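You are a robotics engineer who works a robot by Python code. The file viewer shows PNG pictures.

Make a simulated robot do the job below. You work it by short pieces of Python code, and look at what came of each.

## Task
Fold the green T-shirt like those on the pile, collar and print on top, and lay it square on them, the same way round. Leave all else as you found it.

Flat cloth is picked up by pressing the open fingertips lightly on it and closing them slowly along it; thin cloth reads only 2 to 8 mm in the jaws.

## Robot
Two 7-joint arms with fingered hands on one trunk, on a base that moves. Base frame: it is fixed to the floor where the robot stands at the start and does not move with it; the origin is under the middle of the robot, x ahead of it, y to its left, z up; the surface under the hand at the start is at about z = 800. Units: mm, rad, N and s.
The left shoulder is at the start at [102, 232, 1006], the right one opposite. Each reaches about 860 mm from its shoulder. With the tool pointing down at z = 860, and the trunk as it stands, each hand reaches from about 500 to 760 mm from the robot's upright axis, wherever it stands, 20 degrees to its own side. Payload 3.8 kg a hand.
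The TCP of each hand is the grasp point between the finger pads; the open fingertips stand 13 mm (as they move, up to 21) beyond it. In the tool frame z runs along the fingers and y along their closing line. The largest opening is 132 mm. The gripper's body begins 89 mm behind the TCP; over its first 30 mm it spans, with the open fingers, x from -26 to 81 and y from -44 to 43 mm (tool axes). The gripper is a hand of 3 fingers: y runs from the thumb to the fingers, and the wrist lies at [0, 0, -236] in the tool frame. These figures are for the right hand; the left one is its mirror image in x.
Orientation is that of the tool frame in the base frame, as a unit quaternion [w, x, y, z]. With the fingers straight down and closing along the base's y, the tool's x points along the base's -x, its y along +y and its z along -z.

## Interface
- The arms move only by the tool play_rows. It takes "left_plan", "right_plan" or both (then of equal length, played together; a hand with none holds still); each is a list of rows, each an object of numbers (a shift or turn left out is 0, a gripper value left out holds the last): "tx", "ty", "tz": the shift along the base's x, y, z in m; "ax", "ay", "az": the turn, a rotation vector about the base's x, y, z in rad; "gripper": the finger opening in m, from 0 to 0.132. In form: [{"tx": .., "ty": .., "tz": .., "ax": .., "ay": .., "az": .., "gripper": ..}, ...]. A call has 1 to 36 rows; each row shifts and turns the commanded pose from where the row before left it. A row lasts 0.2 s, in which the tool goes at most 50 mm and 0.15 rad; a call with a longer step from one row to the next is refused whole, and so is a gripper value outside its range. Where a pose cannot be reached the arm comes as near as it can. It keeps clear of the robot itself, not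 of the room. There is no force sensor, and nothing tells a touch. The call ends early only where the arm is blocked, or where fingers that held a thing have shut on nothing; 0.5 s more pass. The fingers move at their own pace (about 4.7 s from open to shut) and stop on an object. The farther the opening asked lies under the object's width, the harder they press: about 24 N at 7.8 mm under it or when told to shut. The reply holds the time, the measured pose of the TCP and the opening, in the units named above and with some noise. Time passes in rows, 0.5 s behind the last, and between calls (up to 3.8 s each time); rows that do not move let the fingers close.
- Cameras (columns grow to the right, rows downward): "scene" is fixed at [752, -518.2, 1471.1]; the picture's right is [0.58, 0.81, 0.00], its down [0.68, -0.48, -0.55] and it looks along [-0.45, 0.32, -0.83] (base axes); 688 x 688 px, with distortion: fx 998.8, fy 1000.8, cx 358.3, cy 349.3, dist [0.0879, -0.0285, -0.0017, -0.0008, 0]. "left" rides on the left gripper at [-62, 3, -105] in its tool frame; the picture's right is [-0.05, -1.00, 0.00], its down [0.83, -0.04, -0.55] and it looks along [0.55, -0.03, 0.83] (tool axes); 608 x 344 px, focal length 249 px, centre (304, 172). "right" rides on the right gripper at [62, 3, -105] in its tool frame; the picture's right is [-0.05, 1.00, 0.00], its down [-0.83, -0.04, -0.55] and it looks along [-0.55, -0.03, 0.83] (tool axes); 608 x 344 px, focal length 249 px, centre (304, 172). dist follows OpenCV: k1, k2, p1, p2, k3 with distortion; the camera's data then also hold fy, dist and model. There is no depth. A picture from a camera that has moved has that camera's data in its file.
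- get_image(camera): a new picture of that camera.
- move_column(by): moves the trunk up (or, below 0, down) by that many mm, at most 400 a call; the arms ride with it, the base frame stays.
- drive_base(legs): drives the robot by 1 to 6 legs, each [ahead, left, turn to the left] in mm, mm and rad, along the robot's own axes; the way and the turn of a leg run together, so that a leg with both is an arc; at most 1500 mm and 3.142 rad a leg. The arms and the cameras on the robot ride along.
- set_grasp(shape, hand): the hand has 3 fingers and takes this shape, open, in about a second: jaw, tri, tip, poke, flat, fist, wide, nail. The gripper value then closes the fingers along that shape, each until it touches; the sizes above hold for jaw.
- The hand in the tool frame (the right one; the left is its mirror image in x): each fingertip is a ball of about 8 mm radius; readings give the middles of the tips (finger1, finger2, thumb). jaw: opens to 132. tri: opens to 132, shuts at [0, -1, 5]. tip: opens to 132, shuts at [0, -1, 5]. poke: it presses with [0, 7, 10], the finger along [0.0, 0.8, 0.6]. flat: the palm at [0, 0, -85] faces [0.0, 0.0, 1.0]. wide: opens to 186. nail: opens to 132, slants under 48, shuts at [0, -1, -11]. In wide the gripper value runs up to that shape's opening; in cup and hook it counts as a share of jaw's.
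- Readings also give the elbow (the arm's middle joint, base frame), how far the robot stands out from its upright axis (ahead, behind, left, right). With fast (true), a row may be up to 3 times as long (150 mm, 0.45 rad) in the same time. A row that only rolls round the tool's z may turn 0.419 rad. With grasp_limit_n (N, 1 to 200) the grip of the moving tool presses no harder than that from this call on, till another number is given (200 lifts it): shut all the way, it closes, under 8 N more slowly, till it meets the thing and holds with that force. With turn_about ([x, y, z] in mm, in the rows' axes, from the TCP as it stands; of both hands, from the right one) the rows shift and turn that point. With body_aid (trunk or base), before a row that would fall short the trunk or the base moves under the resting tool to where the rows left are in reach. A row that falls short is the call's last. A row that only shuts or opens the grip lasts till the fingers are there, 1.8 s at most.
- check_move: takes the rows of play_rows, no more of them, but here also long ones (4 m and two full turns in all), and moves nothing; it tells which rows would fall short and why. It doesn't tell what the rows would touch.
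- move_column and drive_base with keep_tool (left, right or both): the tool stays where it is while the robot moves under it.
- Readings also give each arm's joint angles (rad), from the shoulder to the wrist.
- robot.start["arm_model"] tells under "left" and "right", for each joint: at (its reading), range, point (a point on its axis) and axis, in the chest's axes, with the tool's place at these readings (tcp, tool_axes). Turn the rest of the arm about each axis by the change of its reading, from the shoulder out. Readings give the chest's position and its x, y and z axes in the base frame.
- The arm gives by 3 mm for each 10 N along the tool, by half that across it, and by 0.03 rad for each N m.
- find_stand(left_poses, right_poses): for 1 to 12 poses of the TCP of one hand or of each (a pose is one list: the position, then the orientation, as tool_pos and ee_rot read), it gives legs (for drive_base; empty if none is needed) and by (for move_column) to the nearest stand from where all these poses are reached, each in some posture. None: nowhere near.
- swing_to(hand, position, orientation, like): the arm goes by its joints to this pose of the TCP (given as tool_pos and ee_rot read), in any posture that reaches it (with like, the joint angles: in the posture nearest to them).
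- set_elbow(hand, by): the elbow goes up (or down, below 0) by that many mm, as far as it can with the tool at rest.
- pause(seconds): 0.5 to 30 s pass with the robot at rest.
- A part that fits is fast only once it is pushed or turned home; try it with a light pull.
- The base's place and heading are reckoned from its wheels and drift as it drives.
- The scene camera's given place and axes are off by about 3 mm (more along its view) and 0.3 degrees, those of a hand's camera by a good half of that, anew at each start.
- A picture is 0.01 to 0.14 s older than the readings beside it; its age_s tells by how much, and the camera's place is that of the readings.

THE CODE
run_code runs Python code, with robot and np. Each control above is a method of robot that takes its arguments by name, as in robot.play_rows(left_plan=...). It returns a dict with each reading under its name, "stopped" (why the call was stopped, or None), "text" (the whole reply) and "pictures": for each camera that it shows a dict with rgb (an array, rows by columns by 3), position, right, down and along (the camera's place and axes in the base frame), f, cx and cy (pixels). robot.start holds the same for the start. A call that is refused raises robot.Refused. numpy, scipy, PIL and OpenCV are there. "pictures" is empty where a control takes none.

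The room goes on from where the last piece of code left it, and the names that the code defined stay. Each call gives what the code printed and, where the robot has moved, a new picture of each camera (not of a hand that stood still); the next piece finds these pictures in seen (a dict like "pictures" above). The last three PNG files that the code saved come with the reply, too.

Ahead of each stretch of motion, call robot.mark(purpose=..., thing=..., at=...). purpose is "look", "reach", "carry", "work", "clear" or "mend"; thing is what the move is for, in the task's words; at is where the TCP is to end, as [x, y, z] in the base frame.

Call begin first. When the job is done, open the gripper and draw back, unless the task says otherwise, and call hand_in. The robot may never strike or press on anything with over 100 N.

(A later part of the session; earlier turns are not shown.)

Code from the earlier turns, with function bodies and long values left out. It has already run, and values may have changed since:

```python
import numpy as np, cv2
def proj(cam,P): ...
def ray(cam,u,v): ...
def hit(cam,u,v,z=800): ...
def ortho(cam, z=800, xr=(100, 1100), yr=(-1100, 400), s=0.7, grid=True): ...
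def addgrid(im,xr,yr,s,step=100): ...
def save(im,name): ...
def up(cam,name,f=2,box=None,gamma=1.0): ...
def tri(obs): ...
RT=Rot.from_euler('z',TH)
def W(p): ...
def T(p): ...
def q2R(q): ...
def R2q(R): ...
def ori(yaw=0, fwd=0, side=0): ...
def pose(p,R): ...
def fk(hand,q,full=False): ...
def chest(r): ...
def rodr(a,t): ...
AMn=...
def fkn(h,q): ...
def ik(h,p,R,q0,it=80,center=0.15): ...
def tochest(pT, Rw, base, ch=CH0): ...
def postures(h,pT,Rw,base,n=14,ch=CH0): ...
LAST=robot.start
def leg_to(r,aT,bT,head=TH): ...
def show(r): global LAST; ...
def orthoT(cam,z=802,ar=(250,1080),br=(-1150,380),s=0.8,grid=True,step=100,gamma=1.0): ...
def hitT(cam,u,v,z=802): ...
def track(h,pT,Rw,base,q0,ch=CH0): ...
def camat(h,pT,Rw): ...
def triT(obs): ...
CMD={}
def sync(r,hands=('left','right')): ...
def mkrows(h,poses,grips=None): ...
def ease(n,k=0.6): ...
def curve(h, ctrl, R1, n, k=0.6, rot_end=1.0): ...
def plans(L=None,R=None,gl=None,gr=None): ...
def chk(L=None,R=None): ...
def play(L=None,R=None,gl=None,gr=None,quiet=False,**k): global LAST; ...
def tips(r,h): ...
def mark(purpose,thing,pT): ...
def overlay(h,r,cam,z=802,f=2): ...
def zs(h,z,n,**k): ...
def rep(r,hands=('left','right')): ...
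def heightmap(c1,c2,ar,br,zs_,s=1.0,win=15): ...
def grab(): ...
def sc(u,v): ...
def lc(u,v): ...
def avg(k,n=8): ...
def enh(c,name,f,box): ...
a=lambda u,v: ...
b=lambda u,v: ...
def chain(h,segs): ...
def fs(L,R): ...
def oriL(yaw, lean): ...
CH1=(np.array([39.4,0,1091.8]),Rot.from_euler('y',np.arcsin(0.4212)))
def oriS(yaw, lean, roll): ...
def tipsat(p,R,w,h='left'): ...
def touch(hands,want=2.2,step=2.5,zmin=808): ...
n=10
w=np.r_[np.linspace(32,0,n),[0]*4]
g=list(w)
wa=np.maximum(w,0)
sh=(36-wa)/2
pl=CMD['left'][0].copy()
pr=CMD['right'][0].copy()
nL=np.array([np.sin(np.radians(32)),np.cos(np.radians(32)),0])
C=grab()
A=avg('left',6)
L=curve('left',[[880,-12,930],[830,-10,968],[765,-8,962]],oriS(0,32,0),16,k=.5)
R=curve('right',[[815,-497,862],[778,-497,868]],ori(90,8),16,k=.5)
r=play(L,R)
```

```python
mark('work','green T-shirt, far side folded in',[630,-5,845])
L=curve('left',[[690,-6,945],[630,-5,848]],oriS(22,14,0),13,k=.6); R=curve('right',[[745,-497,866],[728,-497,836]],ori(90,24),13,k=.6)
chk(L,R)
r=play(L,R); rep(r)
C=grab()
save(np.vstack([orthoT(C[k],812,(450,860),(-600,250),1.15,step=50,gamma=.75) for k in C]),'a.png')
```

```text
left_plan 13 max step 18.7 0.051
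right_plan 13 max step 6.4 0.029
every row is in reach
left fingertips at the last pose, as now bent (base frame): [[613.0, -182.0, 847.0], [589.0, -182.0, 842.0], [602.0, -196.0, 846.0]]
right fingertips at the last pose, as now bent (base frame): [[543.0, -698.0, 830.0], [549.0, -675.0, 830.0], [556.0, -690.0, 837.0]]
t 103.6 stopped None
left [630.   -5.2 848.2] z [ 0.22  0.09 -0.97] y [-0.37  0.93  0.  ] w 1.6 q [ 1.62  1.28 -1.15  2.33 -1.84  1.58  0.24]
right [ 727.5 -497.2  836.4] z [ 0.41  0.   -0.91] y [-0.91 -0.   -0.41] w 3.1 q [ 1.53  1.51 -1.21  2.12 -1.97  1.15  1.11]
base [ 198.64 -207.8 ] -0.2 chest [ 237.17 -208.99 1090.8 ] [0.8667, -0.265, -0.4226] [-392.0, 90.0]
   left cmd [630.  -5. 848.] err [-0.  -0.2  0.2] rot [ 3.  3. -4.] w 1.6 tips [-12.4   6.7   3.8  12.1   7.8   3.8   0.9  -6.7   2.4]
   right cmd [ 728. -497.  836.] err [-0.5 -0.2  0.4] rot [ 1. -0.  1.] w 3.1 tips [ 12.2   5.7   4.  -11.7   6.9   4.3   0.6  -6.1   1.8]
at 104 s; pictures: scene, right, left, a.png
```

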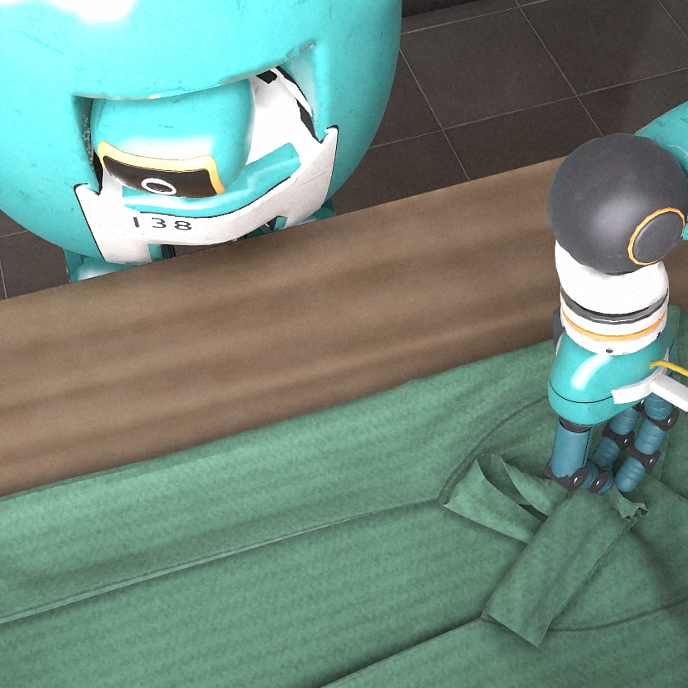

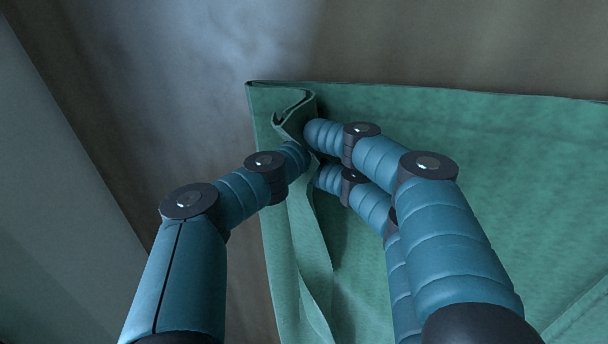

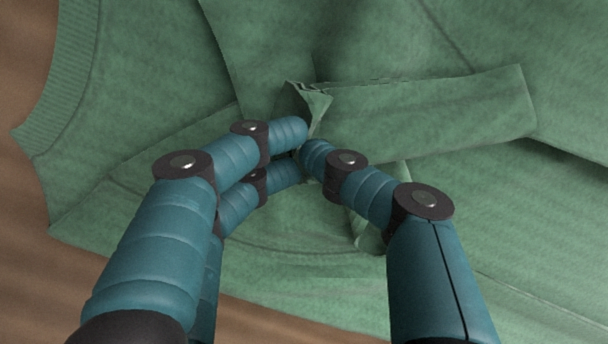

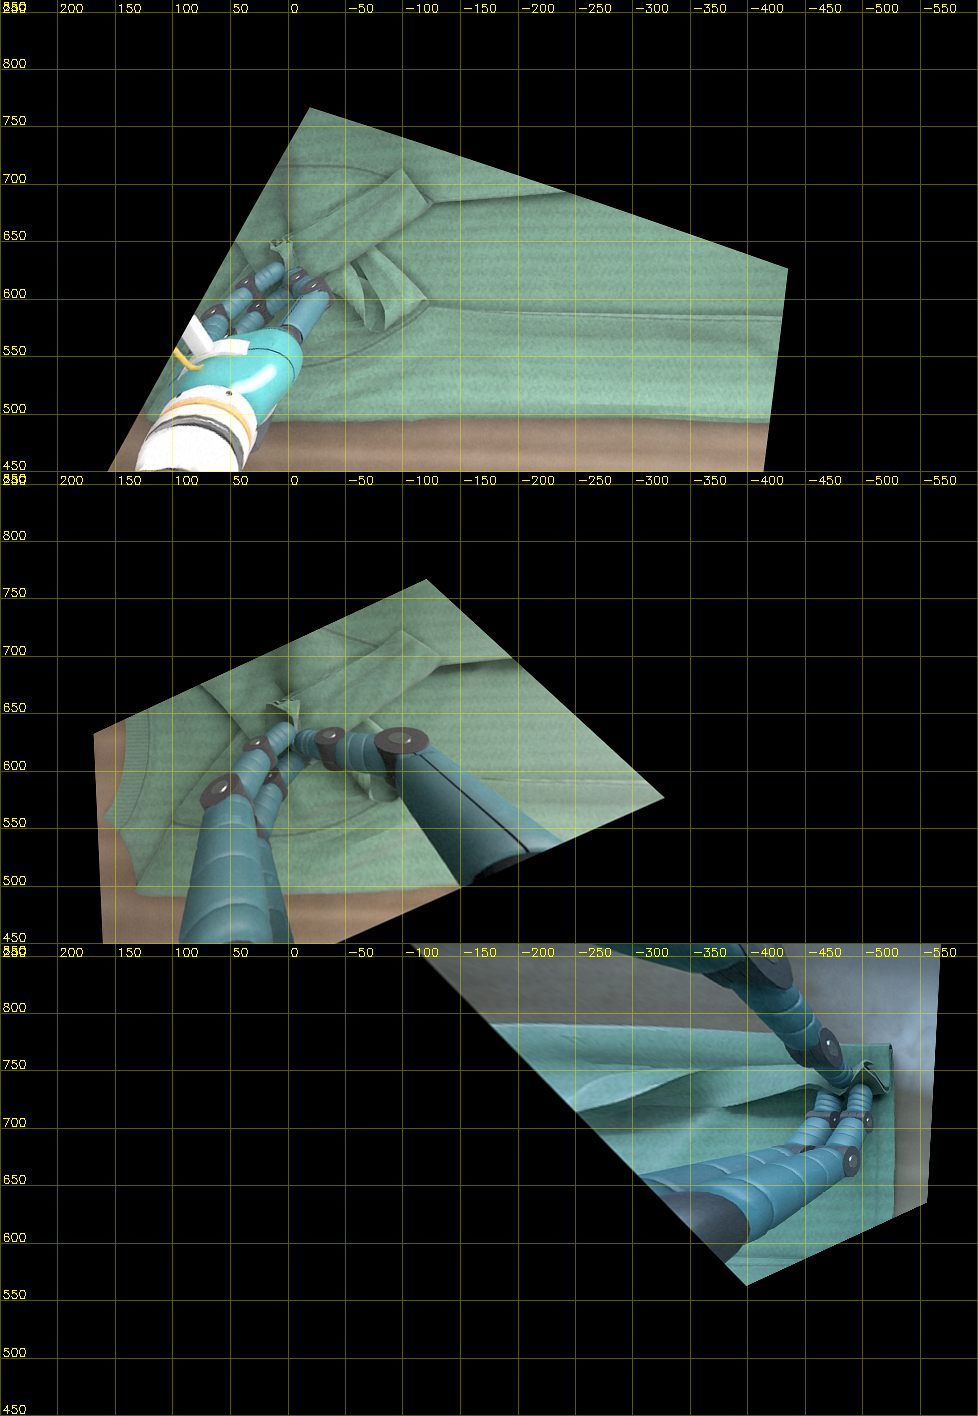

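```python
mark('clear','green T-shirt',[650,0,960])
L=chain('left',[([[626,-5,840]],oriS(22,14,0),2,0),([[622,-3,840]],oriS(22,14,0),5,0),([[615,-3,890],[660,-10,965]],oriS(0,24,0),8,.5)])
R=chain('right',[([[728,-497,835]],ori(90,24),2,0),([[726,-497,837]],ori(90,22),5,0),([[720,-497,880],[690,-490,960]],ori(90,3),8,.5)])
g=[None]*1+[36]*14
r=play(L,R,g,g); rep(r)
C=grab(); C7=C
save(np.vstack([orthoT(C[k],812,(450,860),(-600,250),1.15,step=50,gamma=.75) for k in C]),'a.png')
```

```text
t 107.2 stopped None
left [659.8 -10.2 965.8] z [ 0.41 -0.   -0.91] y [-0.  1. -0.] w 35.9 q [ 1.8   1.41 -0.99  2.34 -1.7   1.57 -0.19]
right [ 689.8 -489.8  960.6] z [ 0.05  0.   -1.  ] y [-1.    0.   -0.05] w 36.7 q [ 1.82  1.46 -1.1   1.9  -1.39  1.65  0.89]
base [ 198.64 -207.8 ] -0.2 chest [ 237.14 -208.9  1091.7 ] [0.8674, -0.2652, -0.421] [-392.0, 90.0]
   left cmd [660. -10. 965.] err [-0.2 -0.2  0.8] rot [-1.  1.  1.] w 35.9 tips [-12.   25.8   4.5  11.9  26.1   5.3   0.2 -27.    4.1]
   right cmd [ 690. -490.  960.] err [-0.2  0.2  0.6] rot [ 2. -2. -1.] w 36.7 tips [ 12.6  26.6   5.1 -12.1  25.9   5.1  -0.2 -26.9   4.2]
at 107 s; pictures: scene, right, left, a.png
```

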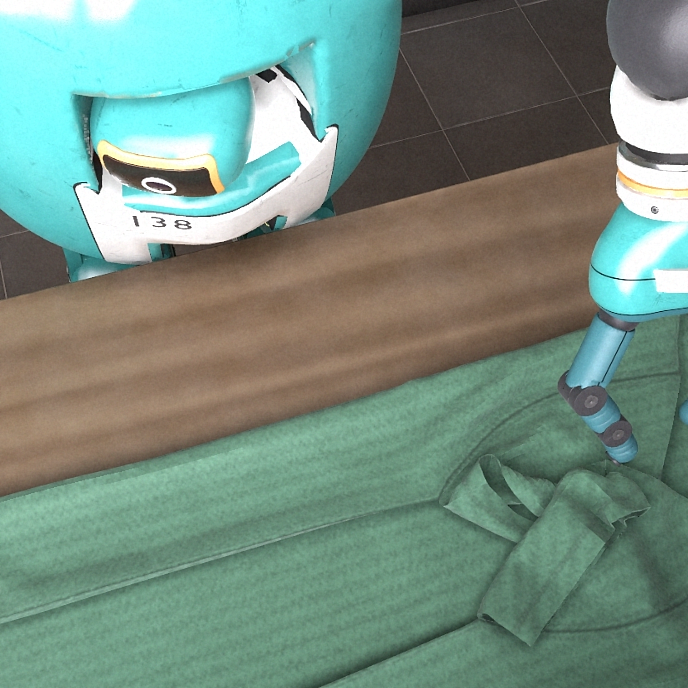

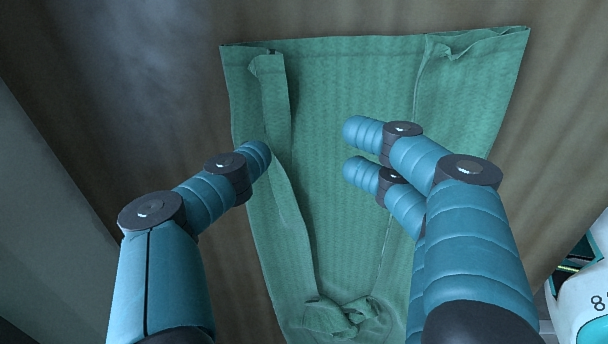

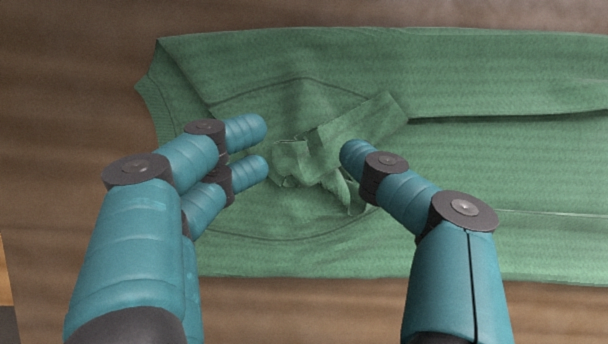

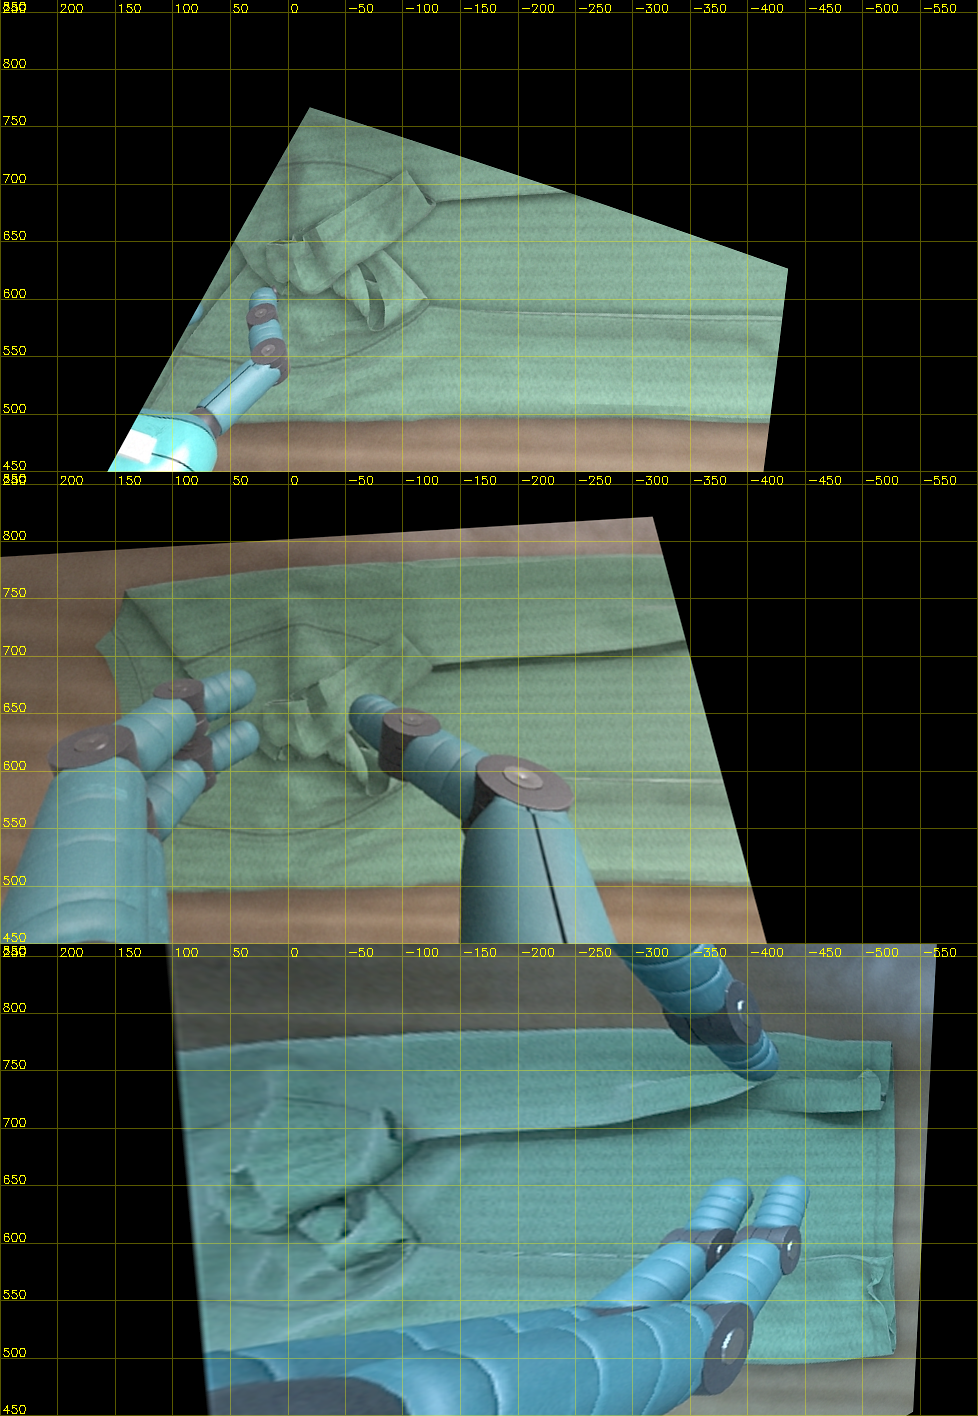

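```python
A=avg('right',6); A['rgb']=A['rgb'].astype(np.uint8); save(orthoT(A,812,(470,810),(-560,-380),3.2,step=20,gamma=.8),'a.png')
def segd(p1,q1,p2,q2):
    u=np.linspace(0,1,12)[:,None]; A=p1+u*(q1-p1); B=p2+u*(q2-p2)
    return np.linalg.norm(A[:,None]-B[None],axis=2).min()
def both(pl,Rl,pr,Rr,base,ch,ql=None,qr=None,verbose=True):
    out={}
    for h,p,R,q0 in (('left',pl,Rl,ql),('right',pr,Rr,qr)):
        if q0 is None: q0=[1.9,.9,-1.2,1.5,-1.4,1.5,0.] if h=='left' else [1.8,1.2,-1.2,1.5,-1.4,1.5,-0.8]
        pc,Rc=tochest(p,R,base,ch); q,ep,er,pts=ik(h,pc,Rc,q0); lo,hi=AMn[h]['rng'].T
        P=ch[1].apply(pts)+ch[0]+[base[0],base[1],0]; Rt=RT.inv()*R
        cam=np.asarray(p)+Rt.apply([75 if h=='right' else -75,0,-105]); palm=np.asarray(p)+Rt.apply([0,0,-100])
        out[h]=dict(q=q,ep=ep,er=er,m=np.minimum(q-lo,hi-q).min(),segs=[(P[1],P[3]),(P[3],P[5]),(P[5],palm),(palm,cam)])
    d=min(segd(*s,*t) for s in out['left']['segs'] for t in out['right']['segs'])
    if verbose:
        for h in out: o=out[h]; print('  ',h,o['q'],'err',round(o['ep'],1),round(o['er'],3),'margin',round(o['m'],2),'elbow',o['segs'][0][1].round(0))
        print('   arm-arm',round(d))
    return out
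for name,pl,Rl,pr,Rr,base in [
 ('pick',[528,-485,822],ori(0),[757,-485,822],ori(180),(198,-208)),
 ('pick2',[528,-485,822],ori(0),[757,-485,822],ori(180),(170,-250)),
 ('lift',[528,-320,1000],ori(0,0,-12),[757,-320,1000],ori(180,0,-12),(198,-208)),
 ('end',[528,95,850],ori(0,0,-30),[757,95,850],ori(180,0,-25),(198,42)),
 ]:
    print(name); both(pl,Rl,pr,Rr,base,CH1)
```

```text
pick
   left [ 2.25 -0.18 -1.53  1.04 -1.35  1.34  0.08] err 0.0 0.0 margin 0.23 elbow [ 523. -192. 1119.]
   right [ 1.82  1.24 -1.49  1.59 -1.47  1.34 -0.83] err 0.0 0.0 margin 0.67 elbow [ 523. -660. 1124.]
   arm-arm 143
pick2
   left [ 2.21 -0.02 -1.54  1.21 -1.39  1.34  0.09] err 0.0 0.0 margin 0.38 elbow [ 527. -193. 1122.]
   right [ 1.88  1.1  -1.52  1.45 -1.45  1.34 -0.82] err 0.0 0.0 margin 0.66 elbow [ 525. -663. 1121.]
   arm-arm 145
lift
   left [ 2.31  0.59 -1.25  1.92 -1.26  1.37  0.29] err 0.0 0.0 margin 0.59 elbow [ 586.   22. 1220.]
   right [ 2.43  0.81 -1.76  1.36 -1.17  1.63 -0.6 ] err 0.0 0.0 margin 0.38 elbow [ 566. -500. 1251.]
   arm-arm 154
end
   left [ 1.37  1.18 -0.96  2.48 -1.73  1.14  0.01] err 0.0 0.0 margin 0.03 elbow [ 501.  510. 1033.]
   right [ 2.2   0.01 -1.84  0.56 -1.29  1.7  -0.63] err 0.0 0.0 margin 0.3 elbow [ 562.  -26. 1114.]
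   arm-arm 154
at 107 s; pictures: a.png
```

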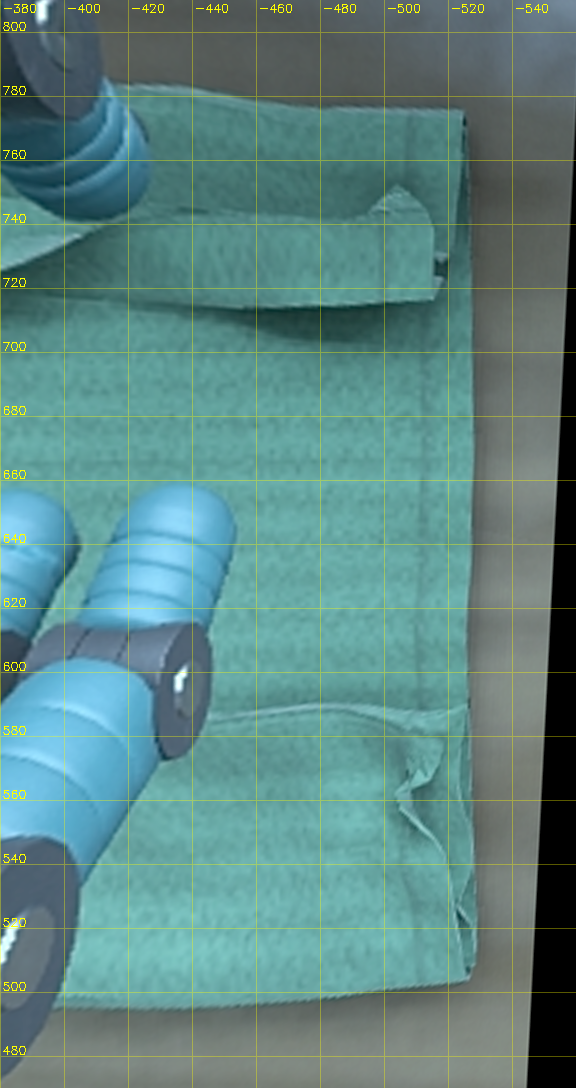

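```python
L=chain('left',[([[620,-250,960],[527,-470,930],[527,-488,852]],ori(0,0),17,.45),([[527,-488,824]],ori(0,0),3,.5)])
R=chain('right',[([[750,-486,930],[759,-487,852]],ori(180,0),17,.3),([[759,-487,824]],ori(180,0),3,.5)])
chk(L,R)
```

```text
left_plan 20 max step 38.9 0.031
right_plan 20 max step 11.7 0.108
every row is in reach
left fingertips at the last pose, as now bent (base frame): [[380.0, -600.0, 819.0], [357.0, -593.0, 819.0], [353.0, -647.0, 820.0]]
right fingertips at the last pose, as now bent (base frame): [[587.0, -716.0, 819.0], [564.0, -709.0, 819.0], [591.0, -662.0, 820.0]]
at 107 s; pictures: scene
```

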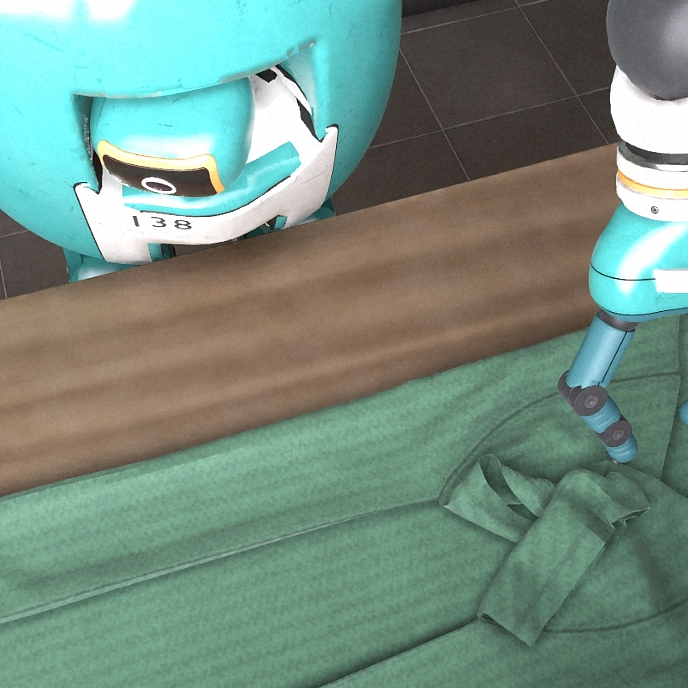

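```python
mark('reach','green T-shirt, hem corners',[759,-487,822])
r=play(L,R,46,46); rep(r)
r=touch(('left','right'),want=2.4)
```

```text
t 111.6 stopped None
left [ 527.  -488.6  824.5] z [ 0.  0. -1.] y [0. 1. 0.] w 45.6 q [ 2.08 -0.21 -1.31  1.02 -1.64  1.53  0.09]
right [ 758.7 -486.9  825.2] z [-0. -0. -1.] y [-0. -1.  0.] w 45.6 q [ 1.62  1.21 -1.17  1.57 -1.59  1.49 -0.83]
base [ 198.64 -207.8 ] -0.2 chest [ 236.79 -208.79 1092.  ] [0.8678, -0.2653, -0.4202] [-392.0, 90.0]
   left cmd [ 527. -488.  824.] err [-0.  -0.6  0.5] rot [ 0. -2. -0.] w 45.6 tips [-11.4  30.6   5.6  12.4  31.    5.9   0.5 -32.1   3.4]
   right cmd [ 759. -487.  824.] err [-0.3  0.1  1.2] rot [-0.  2. -2.] w 45.6 tips [ 12.   30.    5.  -11.7  30.3   5.1   0.2 -33.2   3.5]
   left cmd [ 527.  -488.   821.5] err [-0.2 -0.3  0.7] rot [ 0. -2. -0.] w 45.6 tips [-11.4  30.6   5.6  12.4  31.    5.9   0.5 -32.1   3.4]
   right cmd [ 759.  -487.   822.8] err [-0.4  0.   1.6] rot [-0. -0. -4.] w 46.0 tips [ 12.   31.5   4.8 -11.7  30.3   5.1   0.2 -33.2   3.5]
   left cmd [ 527. -488.  819.] err [-0.3 -0.3  1.5] rot [-2. -2. -0.] w 45.6 tips [-11.4  30.6   5.6  12.1  30.8   5.5   0.5 -32.1   3.4]
   right cmd [ 759. -487.  822.] err [-0.3  0.1  2. ] rot [-2. -0. -4.] w 46.4 tips [ 12.   31.5   4.8 -11.7  30.3   5.1   0.2 -33.2   3.5]
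   left cmd [ 527.  -488.   818.1] err [ 0.  -0.4  1.8] rot [-0. -0. -2.] w 46.0 tips [-11.4  30.6   5.6  12.1  30.8   5.5   0.5 -32.1   3.4]
   right cmd [ 759. -487.  822.] err [-0.3  0.1  2.2] rot [-2. -0. -4.] w 45.6 tips [ 12.   31.5   4.8 -12.   30.8   5.6   0.2 -33.2   3.5]
   left cmd [ 527.  -488.   817.5] err [-0.2 -0.5  2.2] rot [-2. -2. -0.] w 46.0 tips [-11.4  30.6   5.6  12.1  30.8   5.5   0.5 -32.1   3.4]
   right cmd [ 759. -487.  822.] err [-0.3  0.2  2.4] rot [-2. -0. -4.] w 45.6 tips [ 12.   31.5   4.8 -12.   30.8   5.6   0.2 -33.2   3.5]
at 114 s; pictures: scene, right, left
```

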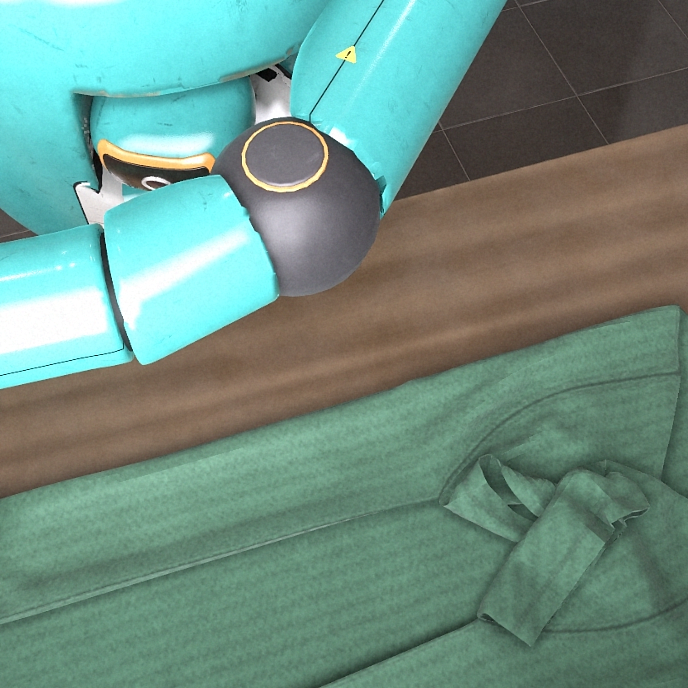

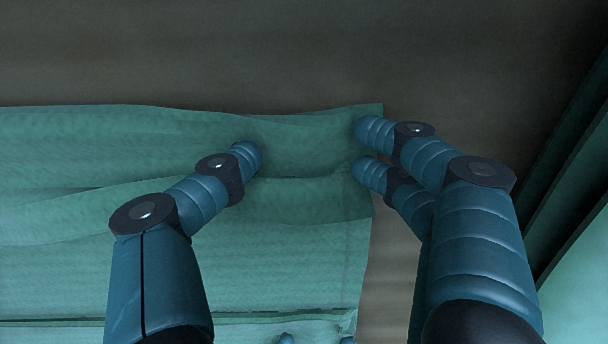

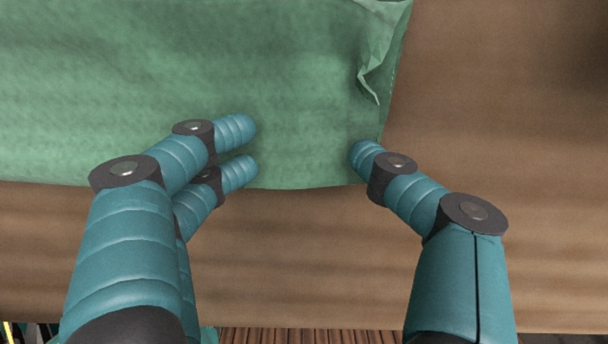

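```python
n=12
w=np.r_[np.linspace(42,0,n),[0]*4]; g=list(w); sh=(46-w)/2
pl=CMD['left'][0].copy(); pr=CMD['right'][0].copy()
L=[(pl+[0,sh[i],-1.0*(i+1>n-3)],ori(0,0,1.8)) for i in range(len(w))]
R=[(pr+[0,sh[i],-1.0*(i+1>n-3)],ori(180,0,-1.5)) for i in range(len(w))]
r=play(L,R,g,g,grasp_limit_n=12); rep(r)
C=grab(); up(C['left'],'l.png',4,(150,40,480,240),gamma=.8); up(C['right'],'r.png',4,(150,40,480,240),gamma=.6)
```

```text
t 116.9 stopped None
left [ 527.4 -465.8  818.3] z [ 0.    0.03 -1.  ] y [0.   1.   0.03] w 14.0 q [ 2.05 -0.15 -1.33  1.13 -1.64  1.54  0.13]
right [ 759.7 -464.9  823.4] z [ 0.   -0.02 -1.  ] y [-0.   -1.    0.02] w 10.9 q [ 1.64  1.15 -1.18  1.58 -1.62  1.51 -0.76]
base [ 198.64 -207.8 ] -0.2 chest [ 236.41 -208.91 1092.2 ] [0.8678, -0.2653, -0.4201] [-392.0, 90.0]
   left cmd [ 527.  -465.   816.5] err [ 0.4 -0.8  1.8] rot [-5. -2. -0.] w 14.0 tips [-12.   11.5   3.5  12.1  11.5   3.1  -0.3 -10.1   2.7]
   right cmd [ 759. -464.  821.] err [ 0.7 -0.9  2.4] rot [ 2. -4. -2.] w 10.9 tips [ 12.5  10.1   3.8 -11.2  10.1   4.    0.1  -9.1   1.3]
at 117 s; pictures: scene, right, left, l.png, r.png
```

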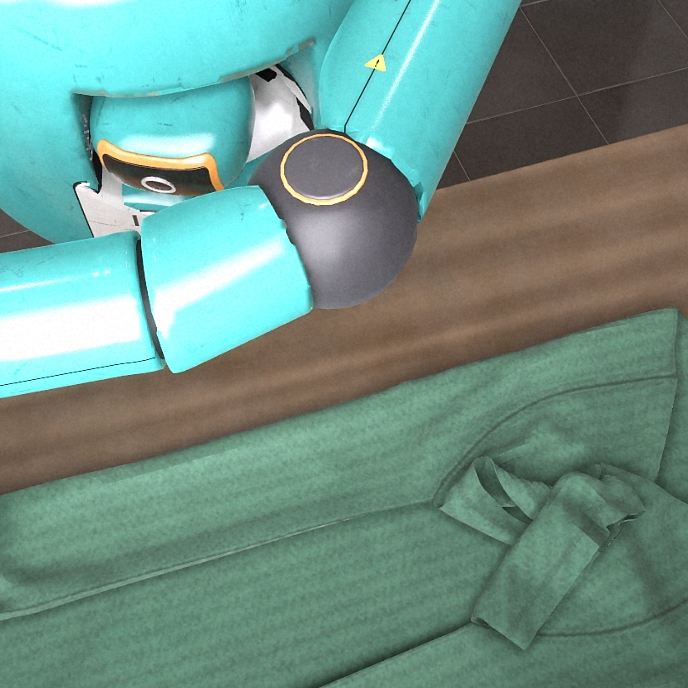

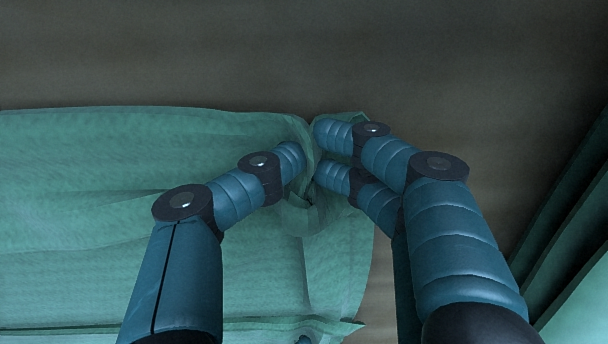

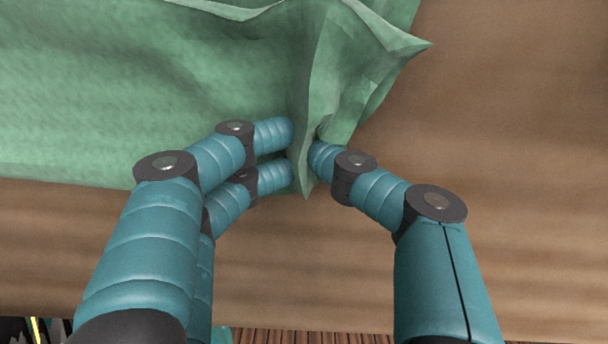

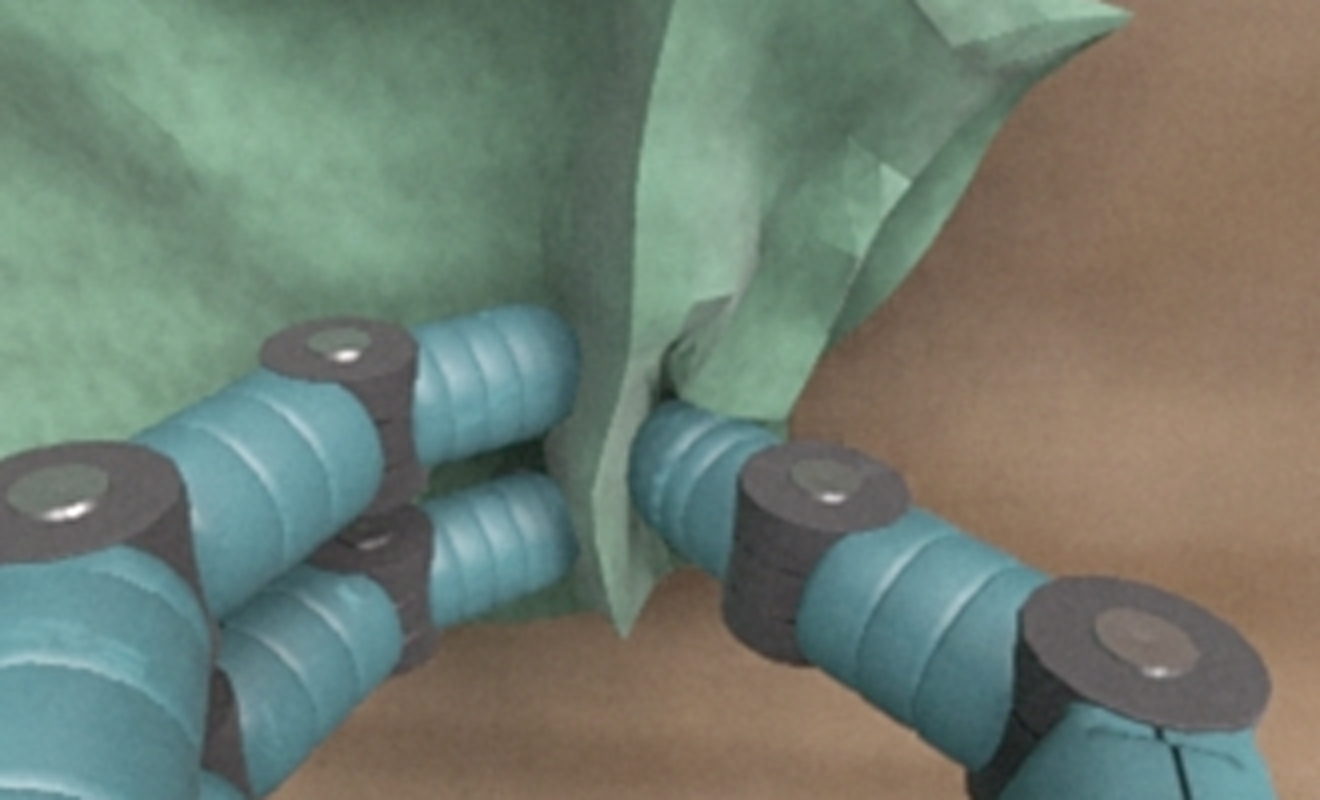

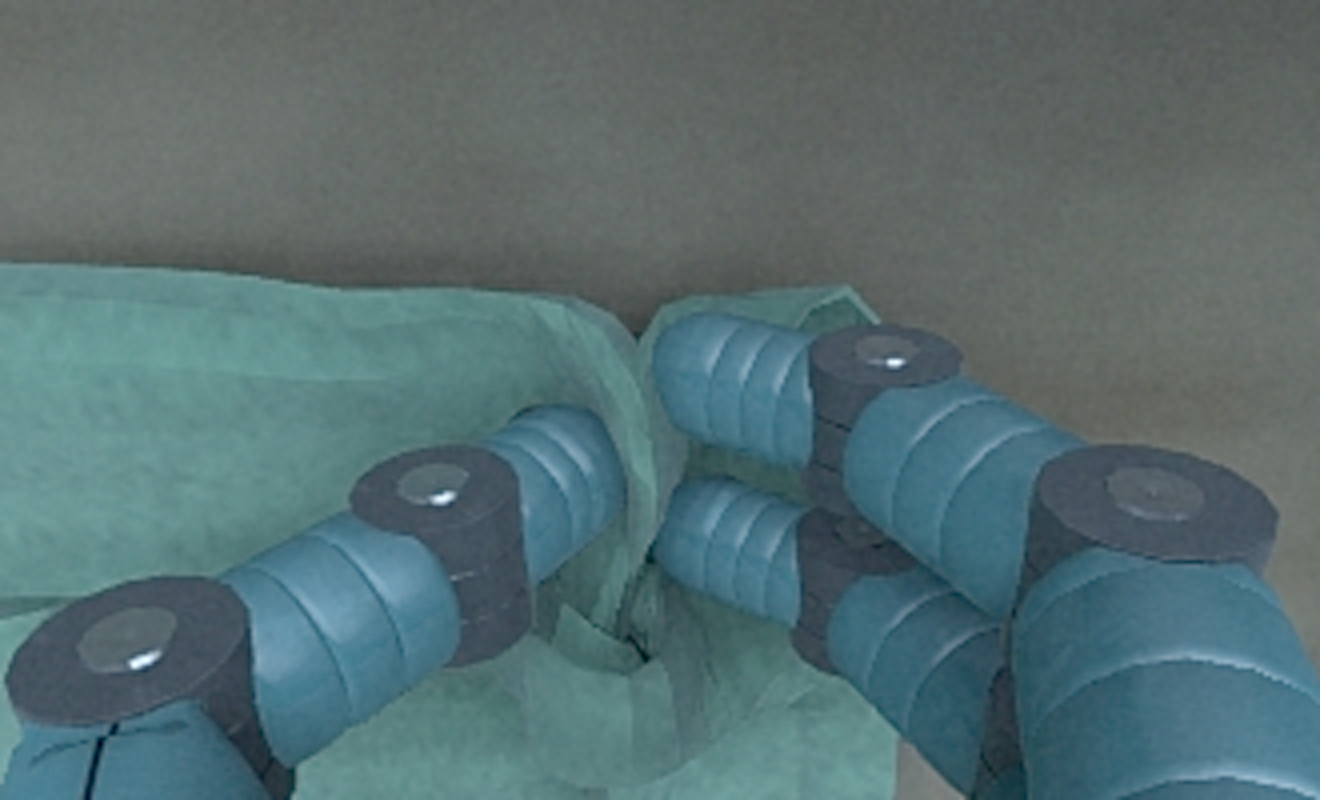

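```python
mark('work','green T-shirt, hem folded up to the shoulders',[759,65,850])
L=curve('left',[[526,-440,880],[526,-385,980],[526,-335,1000]],ori(0,0,-10),14,k=.5)
R=curve('right',[[760,-440,883],[761,-385,980],[761,-335,1000]],ori(180,0,-10),14,k=.5)
r=play(L,R); rep(r)
```

```text
t 120.2 stopped None
left [ 526.8 -335.8 1000.2] z [-0.   -0.17 -0.99] y [-0.    0.99 -0.17] w 9.0 q [ 2.1   0.4  -0.98  1.84 -1.44  1.7   0.35]
right [ 761.1 -335.5 1000.5] z [ 0.   -0.17 -0.99] y [-0.   -0.99  0.17] w 7.8 q [ 2.21  0.86 -1.4   1.38 -1.38  1.8  -0.57]
base [ 198.64 -207.8 ] -0.2 chest [ 237.2  -209.09 1091.1 ] [0.867, -0.2651, -0.4219] [-392.0, 90.0]
   left cmd [ 526. -335. 1000.] err [ 0.8 -0.8  0.2] rot [2. 5. 0.] w 9.0 tips [-11.3  11.    4.1  12.    9.3   4.    0.2 -10.1   2.4]
   right cmd [ 761. -335. 1000.] err [ 0.1 -0.5  0.5] rot [ 3. -4. -3.] w 7.8 tips [ 11.4   9.1   3.2 -12.5   8.7   4.1   0.3  -7.9   2.2]
at 120 s; pictures: scene, right, left
```

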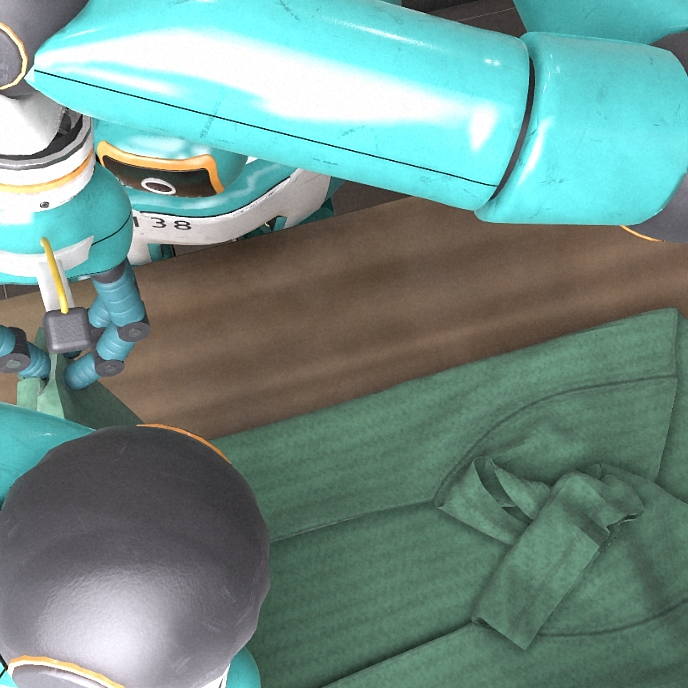

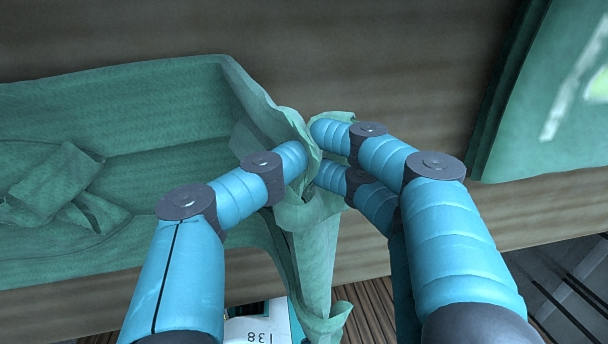

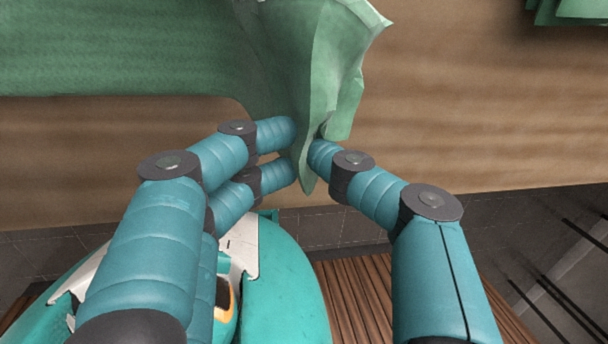

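```python
r=robot.drive_base(legs=[leg_to(LAST,197,35)]); show(r); sync(r)
```

```text
t 123.3 stopped None
left [ 523.3  -93.  1000.2] z [-0.   -0.17 -0.99] y [-0.01  0.99 -0.17] w 8.6 q [ 2.1   0.4  -0.98  1.84 -1.44  1.7   0.35]
right [ 758.   -91.  1000.9] z [ 0.   -0.17 -0.99] y [ 0.   -0.99  0.17] w 7.8 q [ 2.21  0.86 -1.4   1.38 -1.38  1.8  -0.57]
base [195.22  28.42] 0.3 chest [ 232.78   32.48 1091.3 ] [0.8684, -0.2607, -0.4218] [-391.0, 90.0]
at 123 s; pictures: scene, right, left
```

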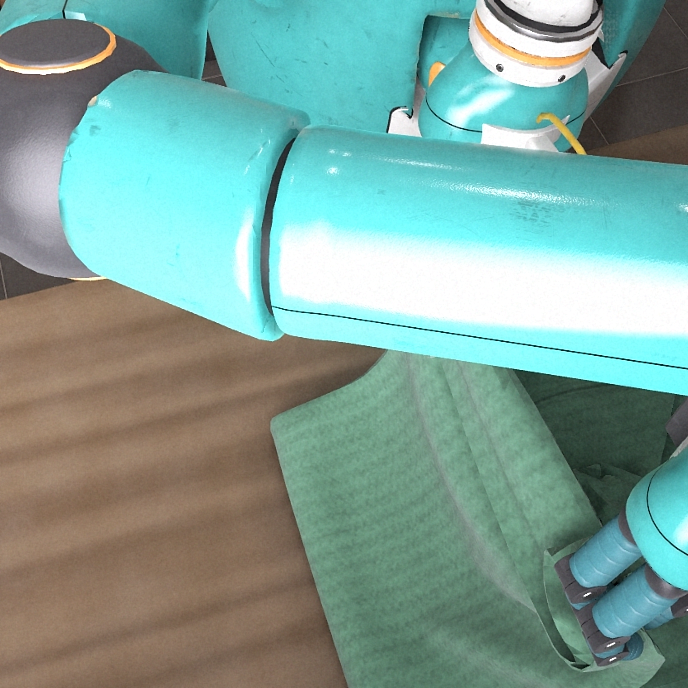

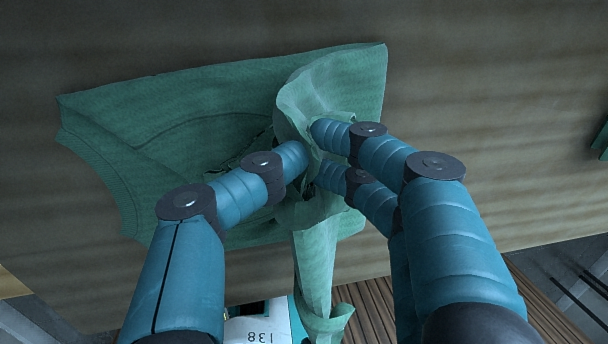

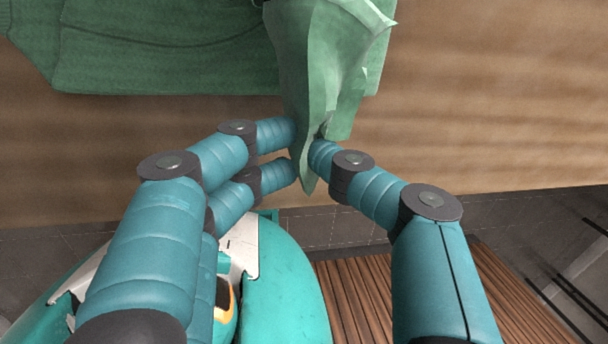

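```python
C=dict(seen); C8=C
save(np.vstack([orthoT(C[k],812,(450,830),(-330,230),1.2,step=50,gamma=.75) for k in ('scene','left','right')]),'a.png')
both([524,70,852],ori(0,0,-30),[758,70,852],ori(180,0,-25),(195,29),CH1);
```

```text
left [ 1.42  1.14 -1.    2.47 -1.75  1.14  0.05] err 0.0 0.0 margin 0.04 elbow [ 509.  486. 1034.]
   right [ 2.21  0.06 -1.85  0.63 -1.27  1.69 -0.61] err 0.0 0.0 margin 0.32 elbow [ 566.  -52. 1123.]
   arm-arm 159
at 123 s; pictures: a.png
```

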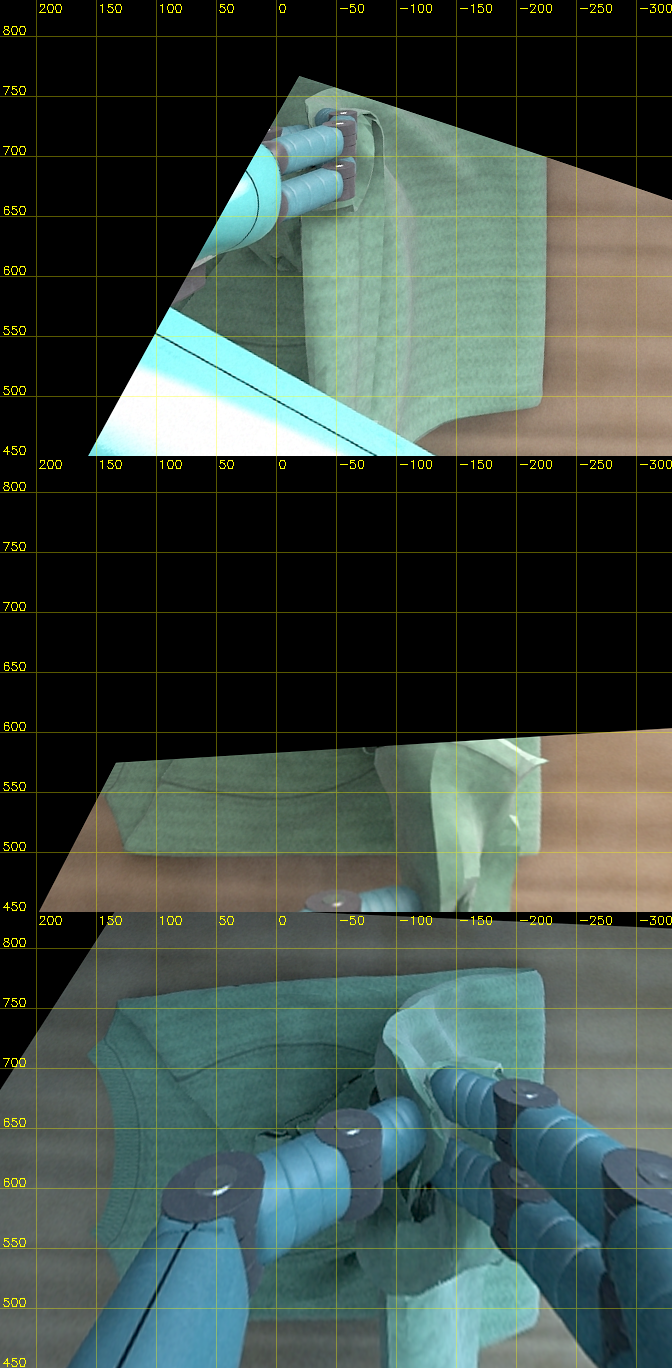

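```python
L=curve('left',[[524,-10,945],[524,62,856]],ori(0,0,-30),15,k=.6)
R=curve('right',[[757,-10,945],[752,62,858]],ori(180,0,-26),15,k=.6)
chk(L,R)
r=play(L,R); rep(r)
C=grab()
save(np.vstack([orthoT(C[k],820,(450,830),(-330,230),1.2,step=50,gamma=.75) for k in ('scene','left','right')]),'a.png')
```

```text
left_plan 15 max step 19.0 0.031
right_plan 15 max step 18.8 0.025
every row is in reach
left fingertips at the last pose, as now bent (base frame): [[533.0, -91.0, 847.0], [509.0, -85.0, 847.0], [516.0, -104.0, 858.0]]
right fingertips at the last pose, as now bent (base frame): [[746.0, -174.0, 858.0], [723.0, -166.0, 858.0], [739.0, -155.0, 852.0]]
t 127.5 stopped None
left [523.4  61.1 855.3] z [-0.   -0.5  -0.87] y [ 0.    0.87 -0.5 ] w 8.6 q [ 1.35  1.04 -0.89  2.45 -1.77  1.25  0.06]
right [752.3  60.5 857.9] z [ 0.   -0.43 -0.9 ] y [-0.   -0.9   0.43] w 7.4 q [ 2.13  0.15 -1.58  0.77 -1.54  1.8  -0.53]
base [195.28  28.23] 0.3 chest [ 233.13   31.33 1091.3 ] [0.8685, -0.2604, -0.4218] [-391.0, 90.0]
   left cmd [524.  62. 856.] err [-0.6 -0.9 -0.7] rot [ 2.  1. -5.] w 8.6 tips [-12.8  10.6   3.7  12.    9.3   4.    0.2 -10.1   2.4]
   right cmd [752.  62. 858.] err [ 0.3 -1.5 -0.1] rot [ 5. -2. -1.] w 7.4 tips [ 11.4   9.1   3.2 -11.8   8.4   4.3   0.3  -7.9   2.2]
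at 127 s; pictures: scene, right, left, a.png
```

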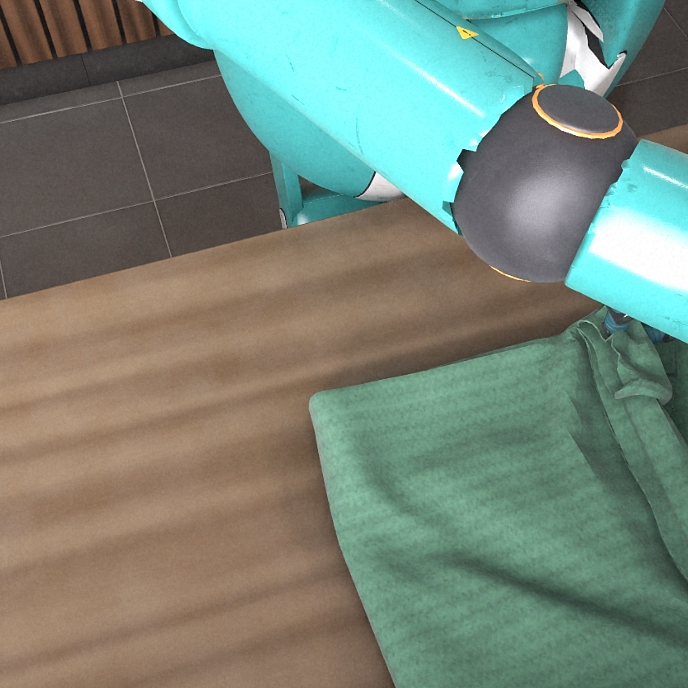

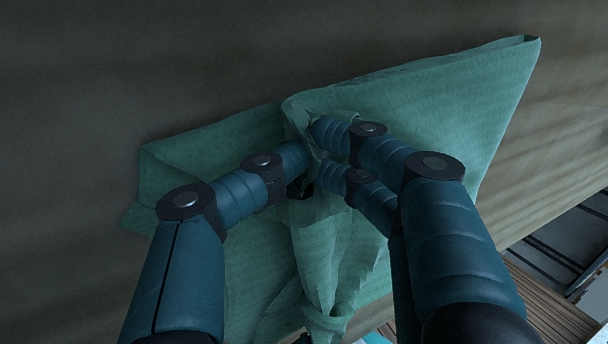

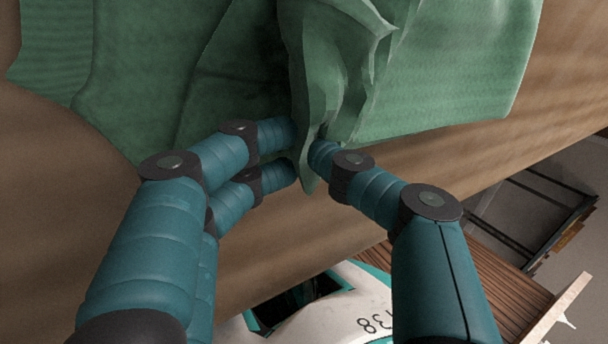

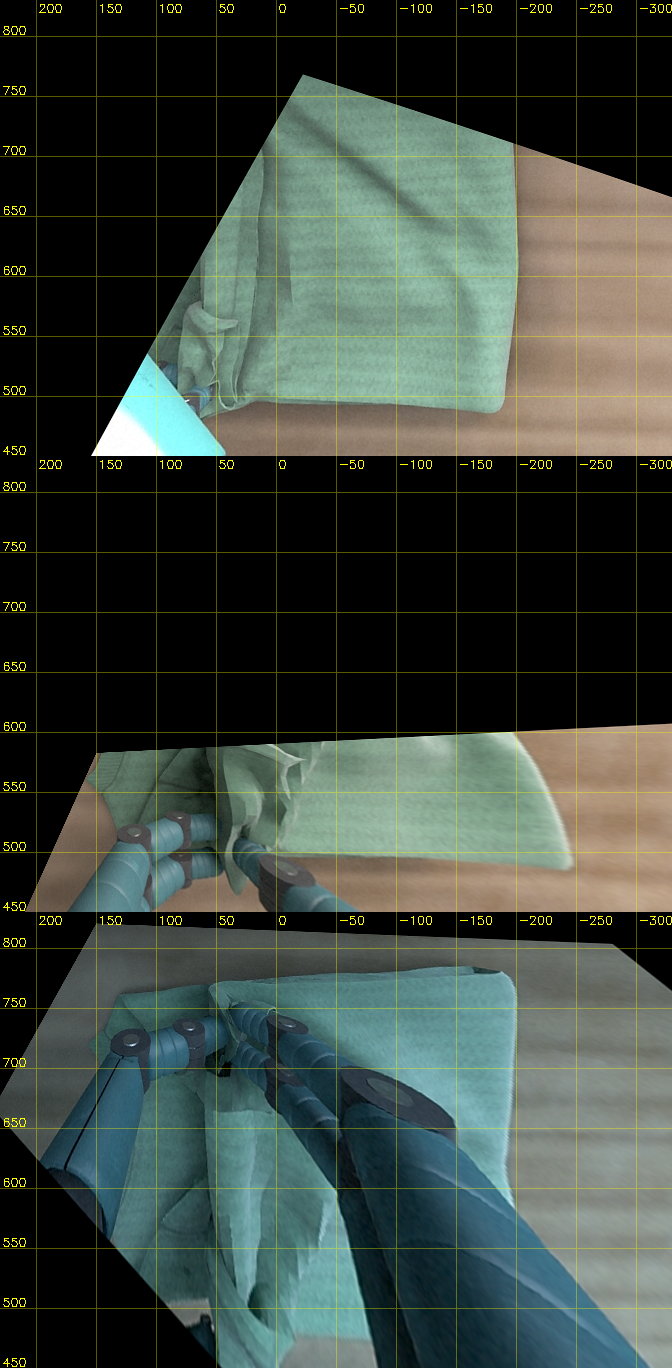

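```python
mark('clear','green T-shirt',[750,60,960])
L=chain('left',[([[524,63,847]],ori(0,0,-30),2,0),([[524,80,846]],ori(0,0,-30),6,0),([[524,105,850],[526,110,900],[530,60,950]],ori(0,0,-12),9,.4)])
R=chain('right',[([[752,63,849]],ori(180,0,-26),2,0),([[752,80,848]],ori(180,0,-26),6,0),([[752,105,852],[752,110,900],[755,60,950]],ori(180,0,-12),9,.4)])
chk(L,R)
```

```text
left_plan 17 max step 16.9 0.043
right_plan 17 max step 16.6 0.033
every row is in reach
left fingertips at the last pose, as now bent (base frame): [[538.0, -93.0, 944.0], [515.0, -86.0, 944.0], [521.0, -108.0, 949.0]]
right fingertips at the last pose, as now bent (base frame): [[748.0, -177.0, 948.0], [725.0, -170.0, 948.0], [741.0, -157.0, 946.0]]
at 127 s; pictures: scene
```

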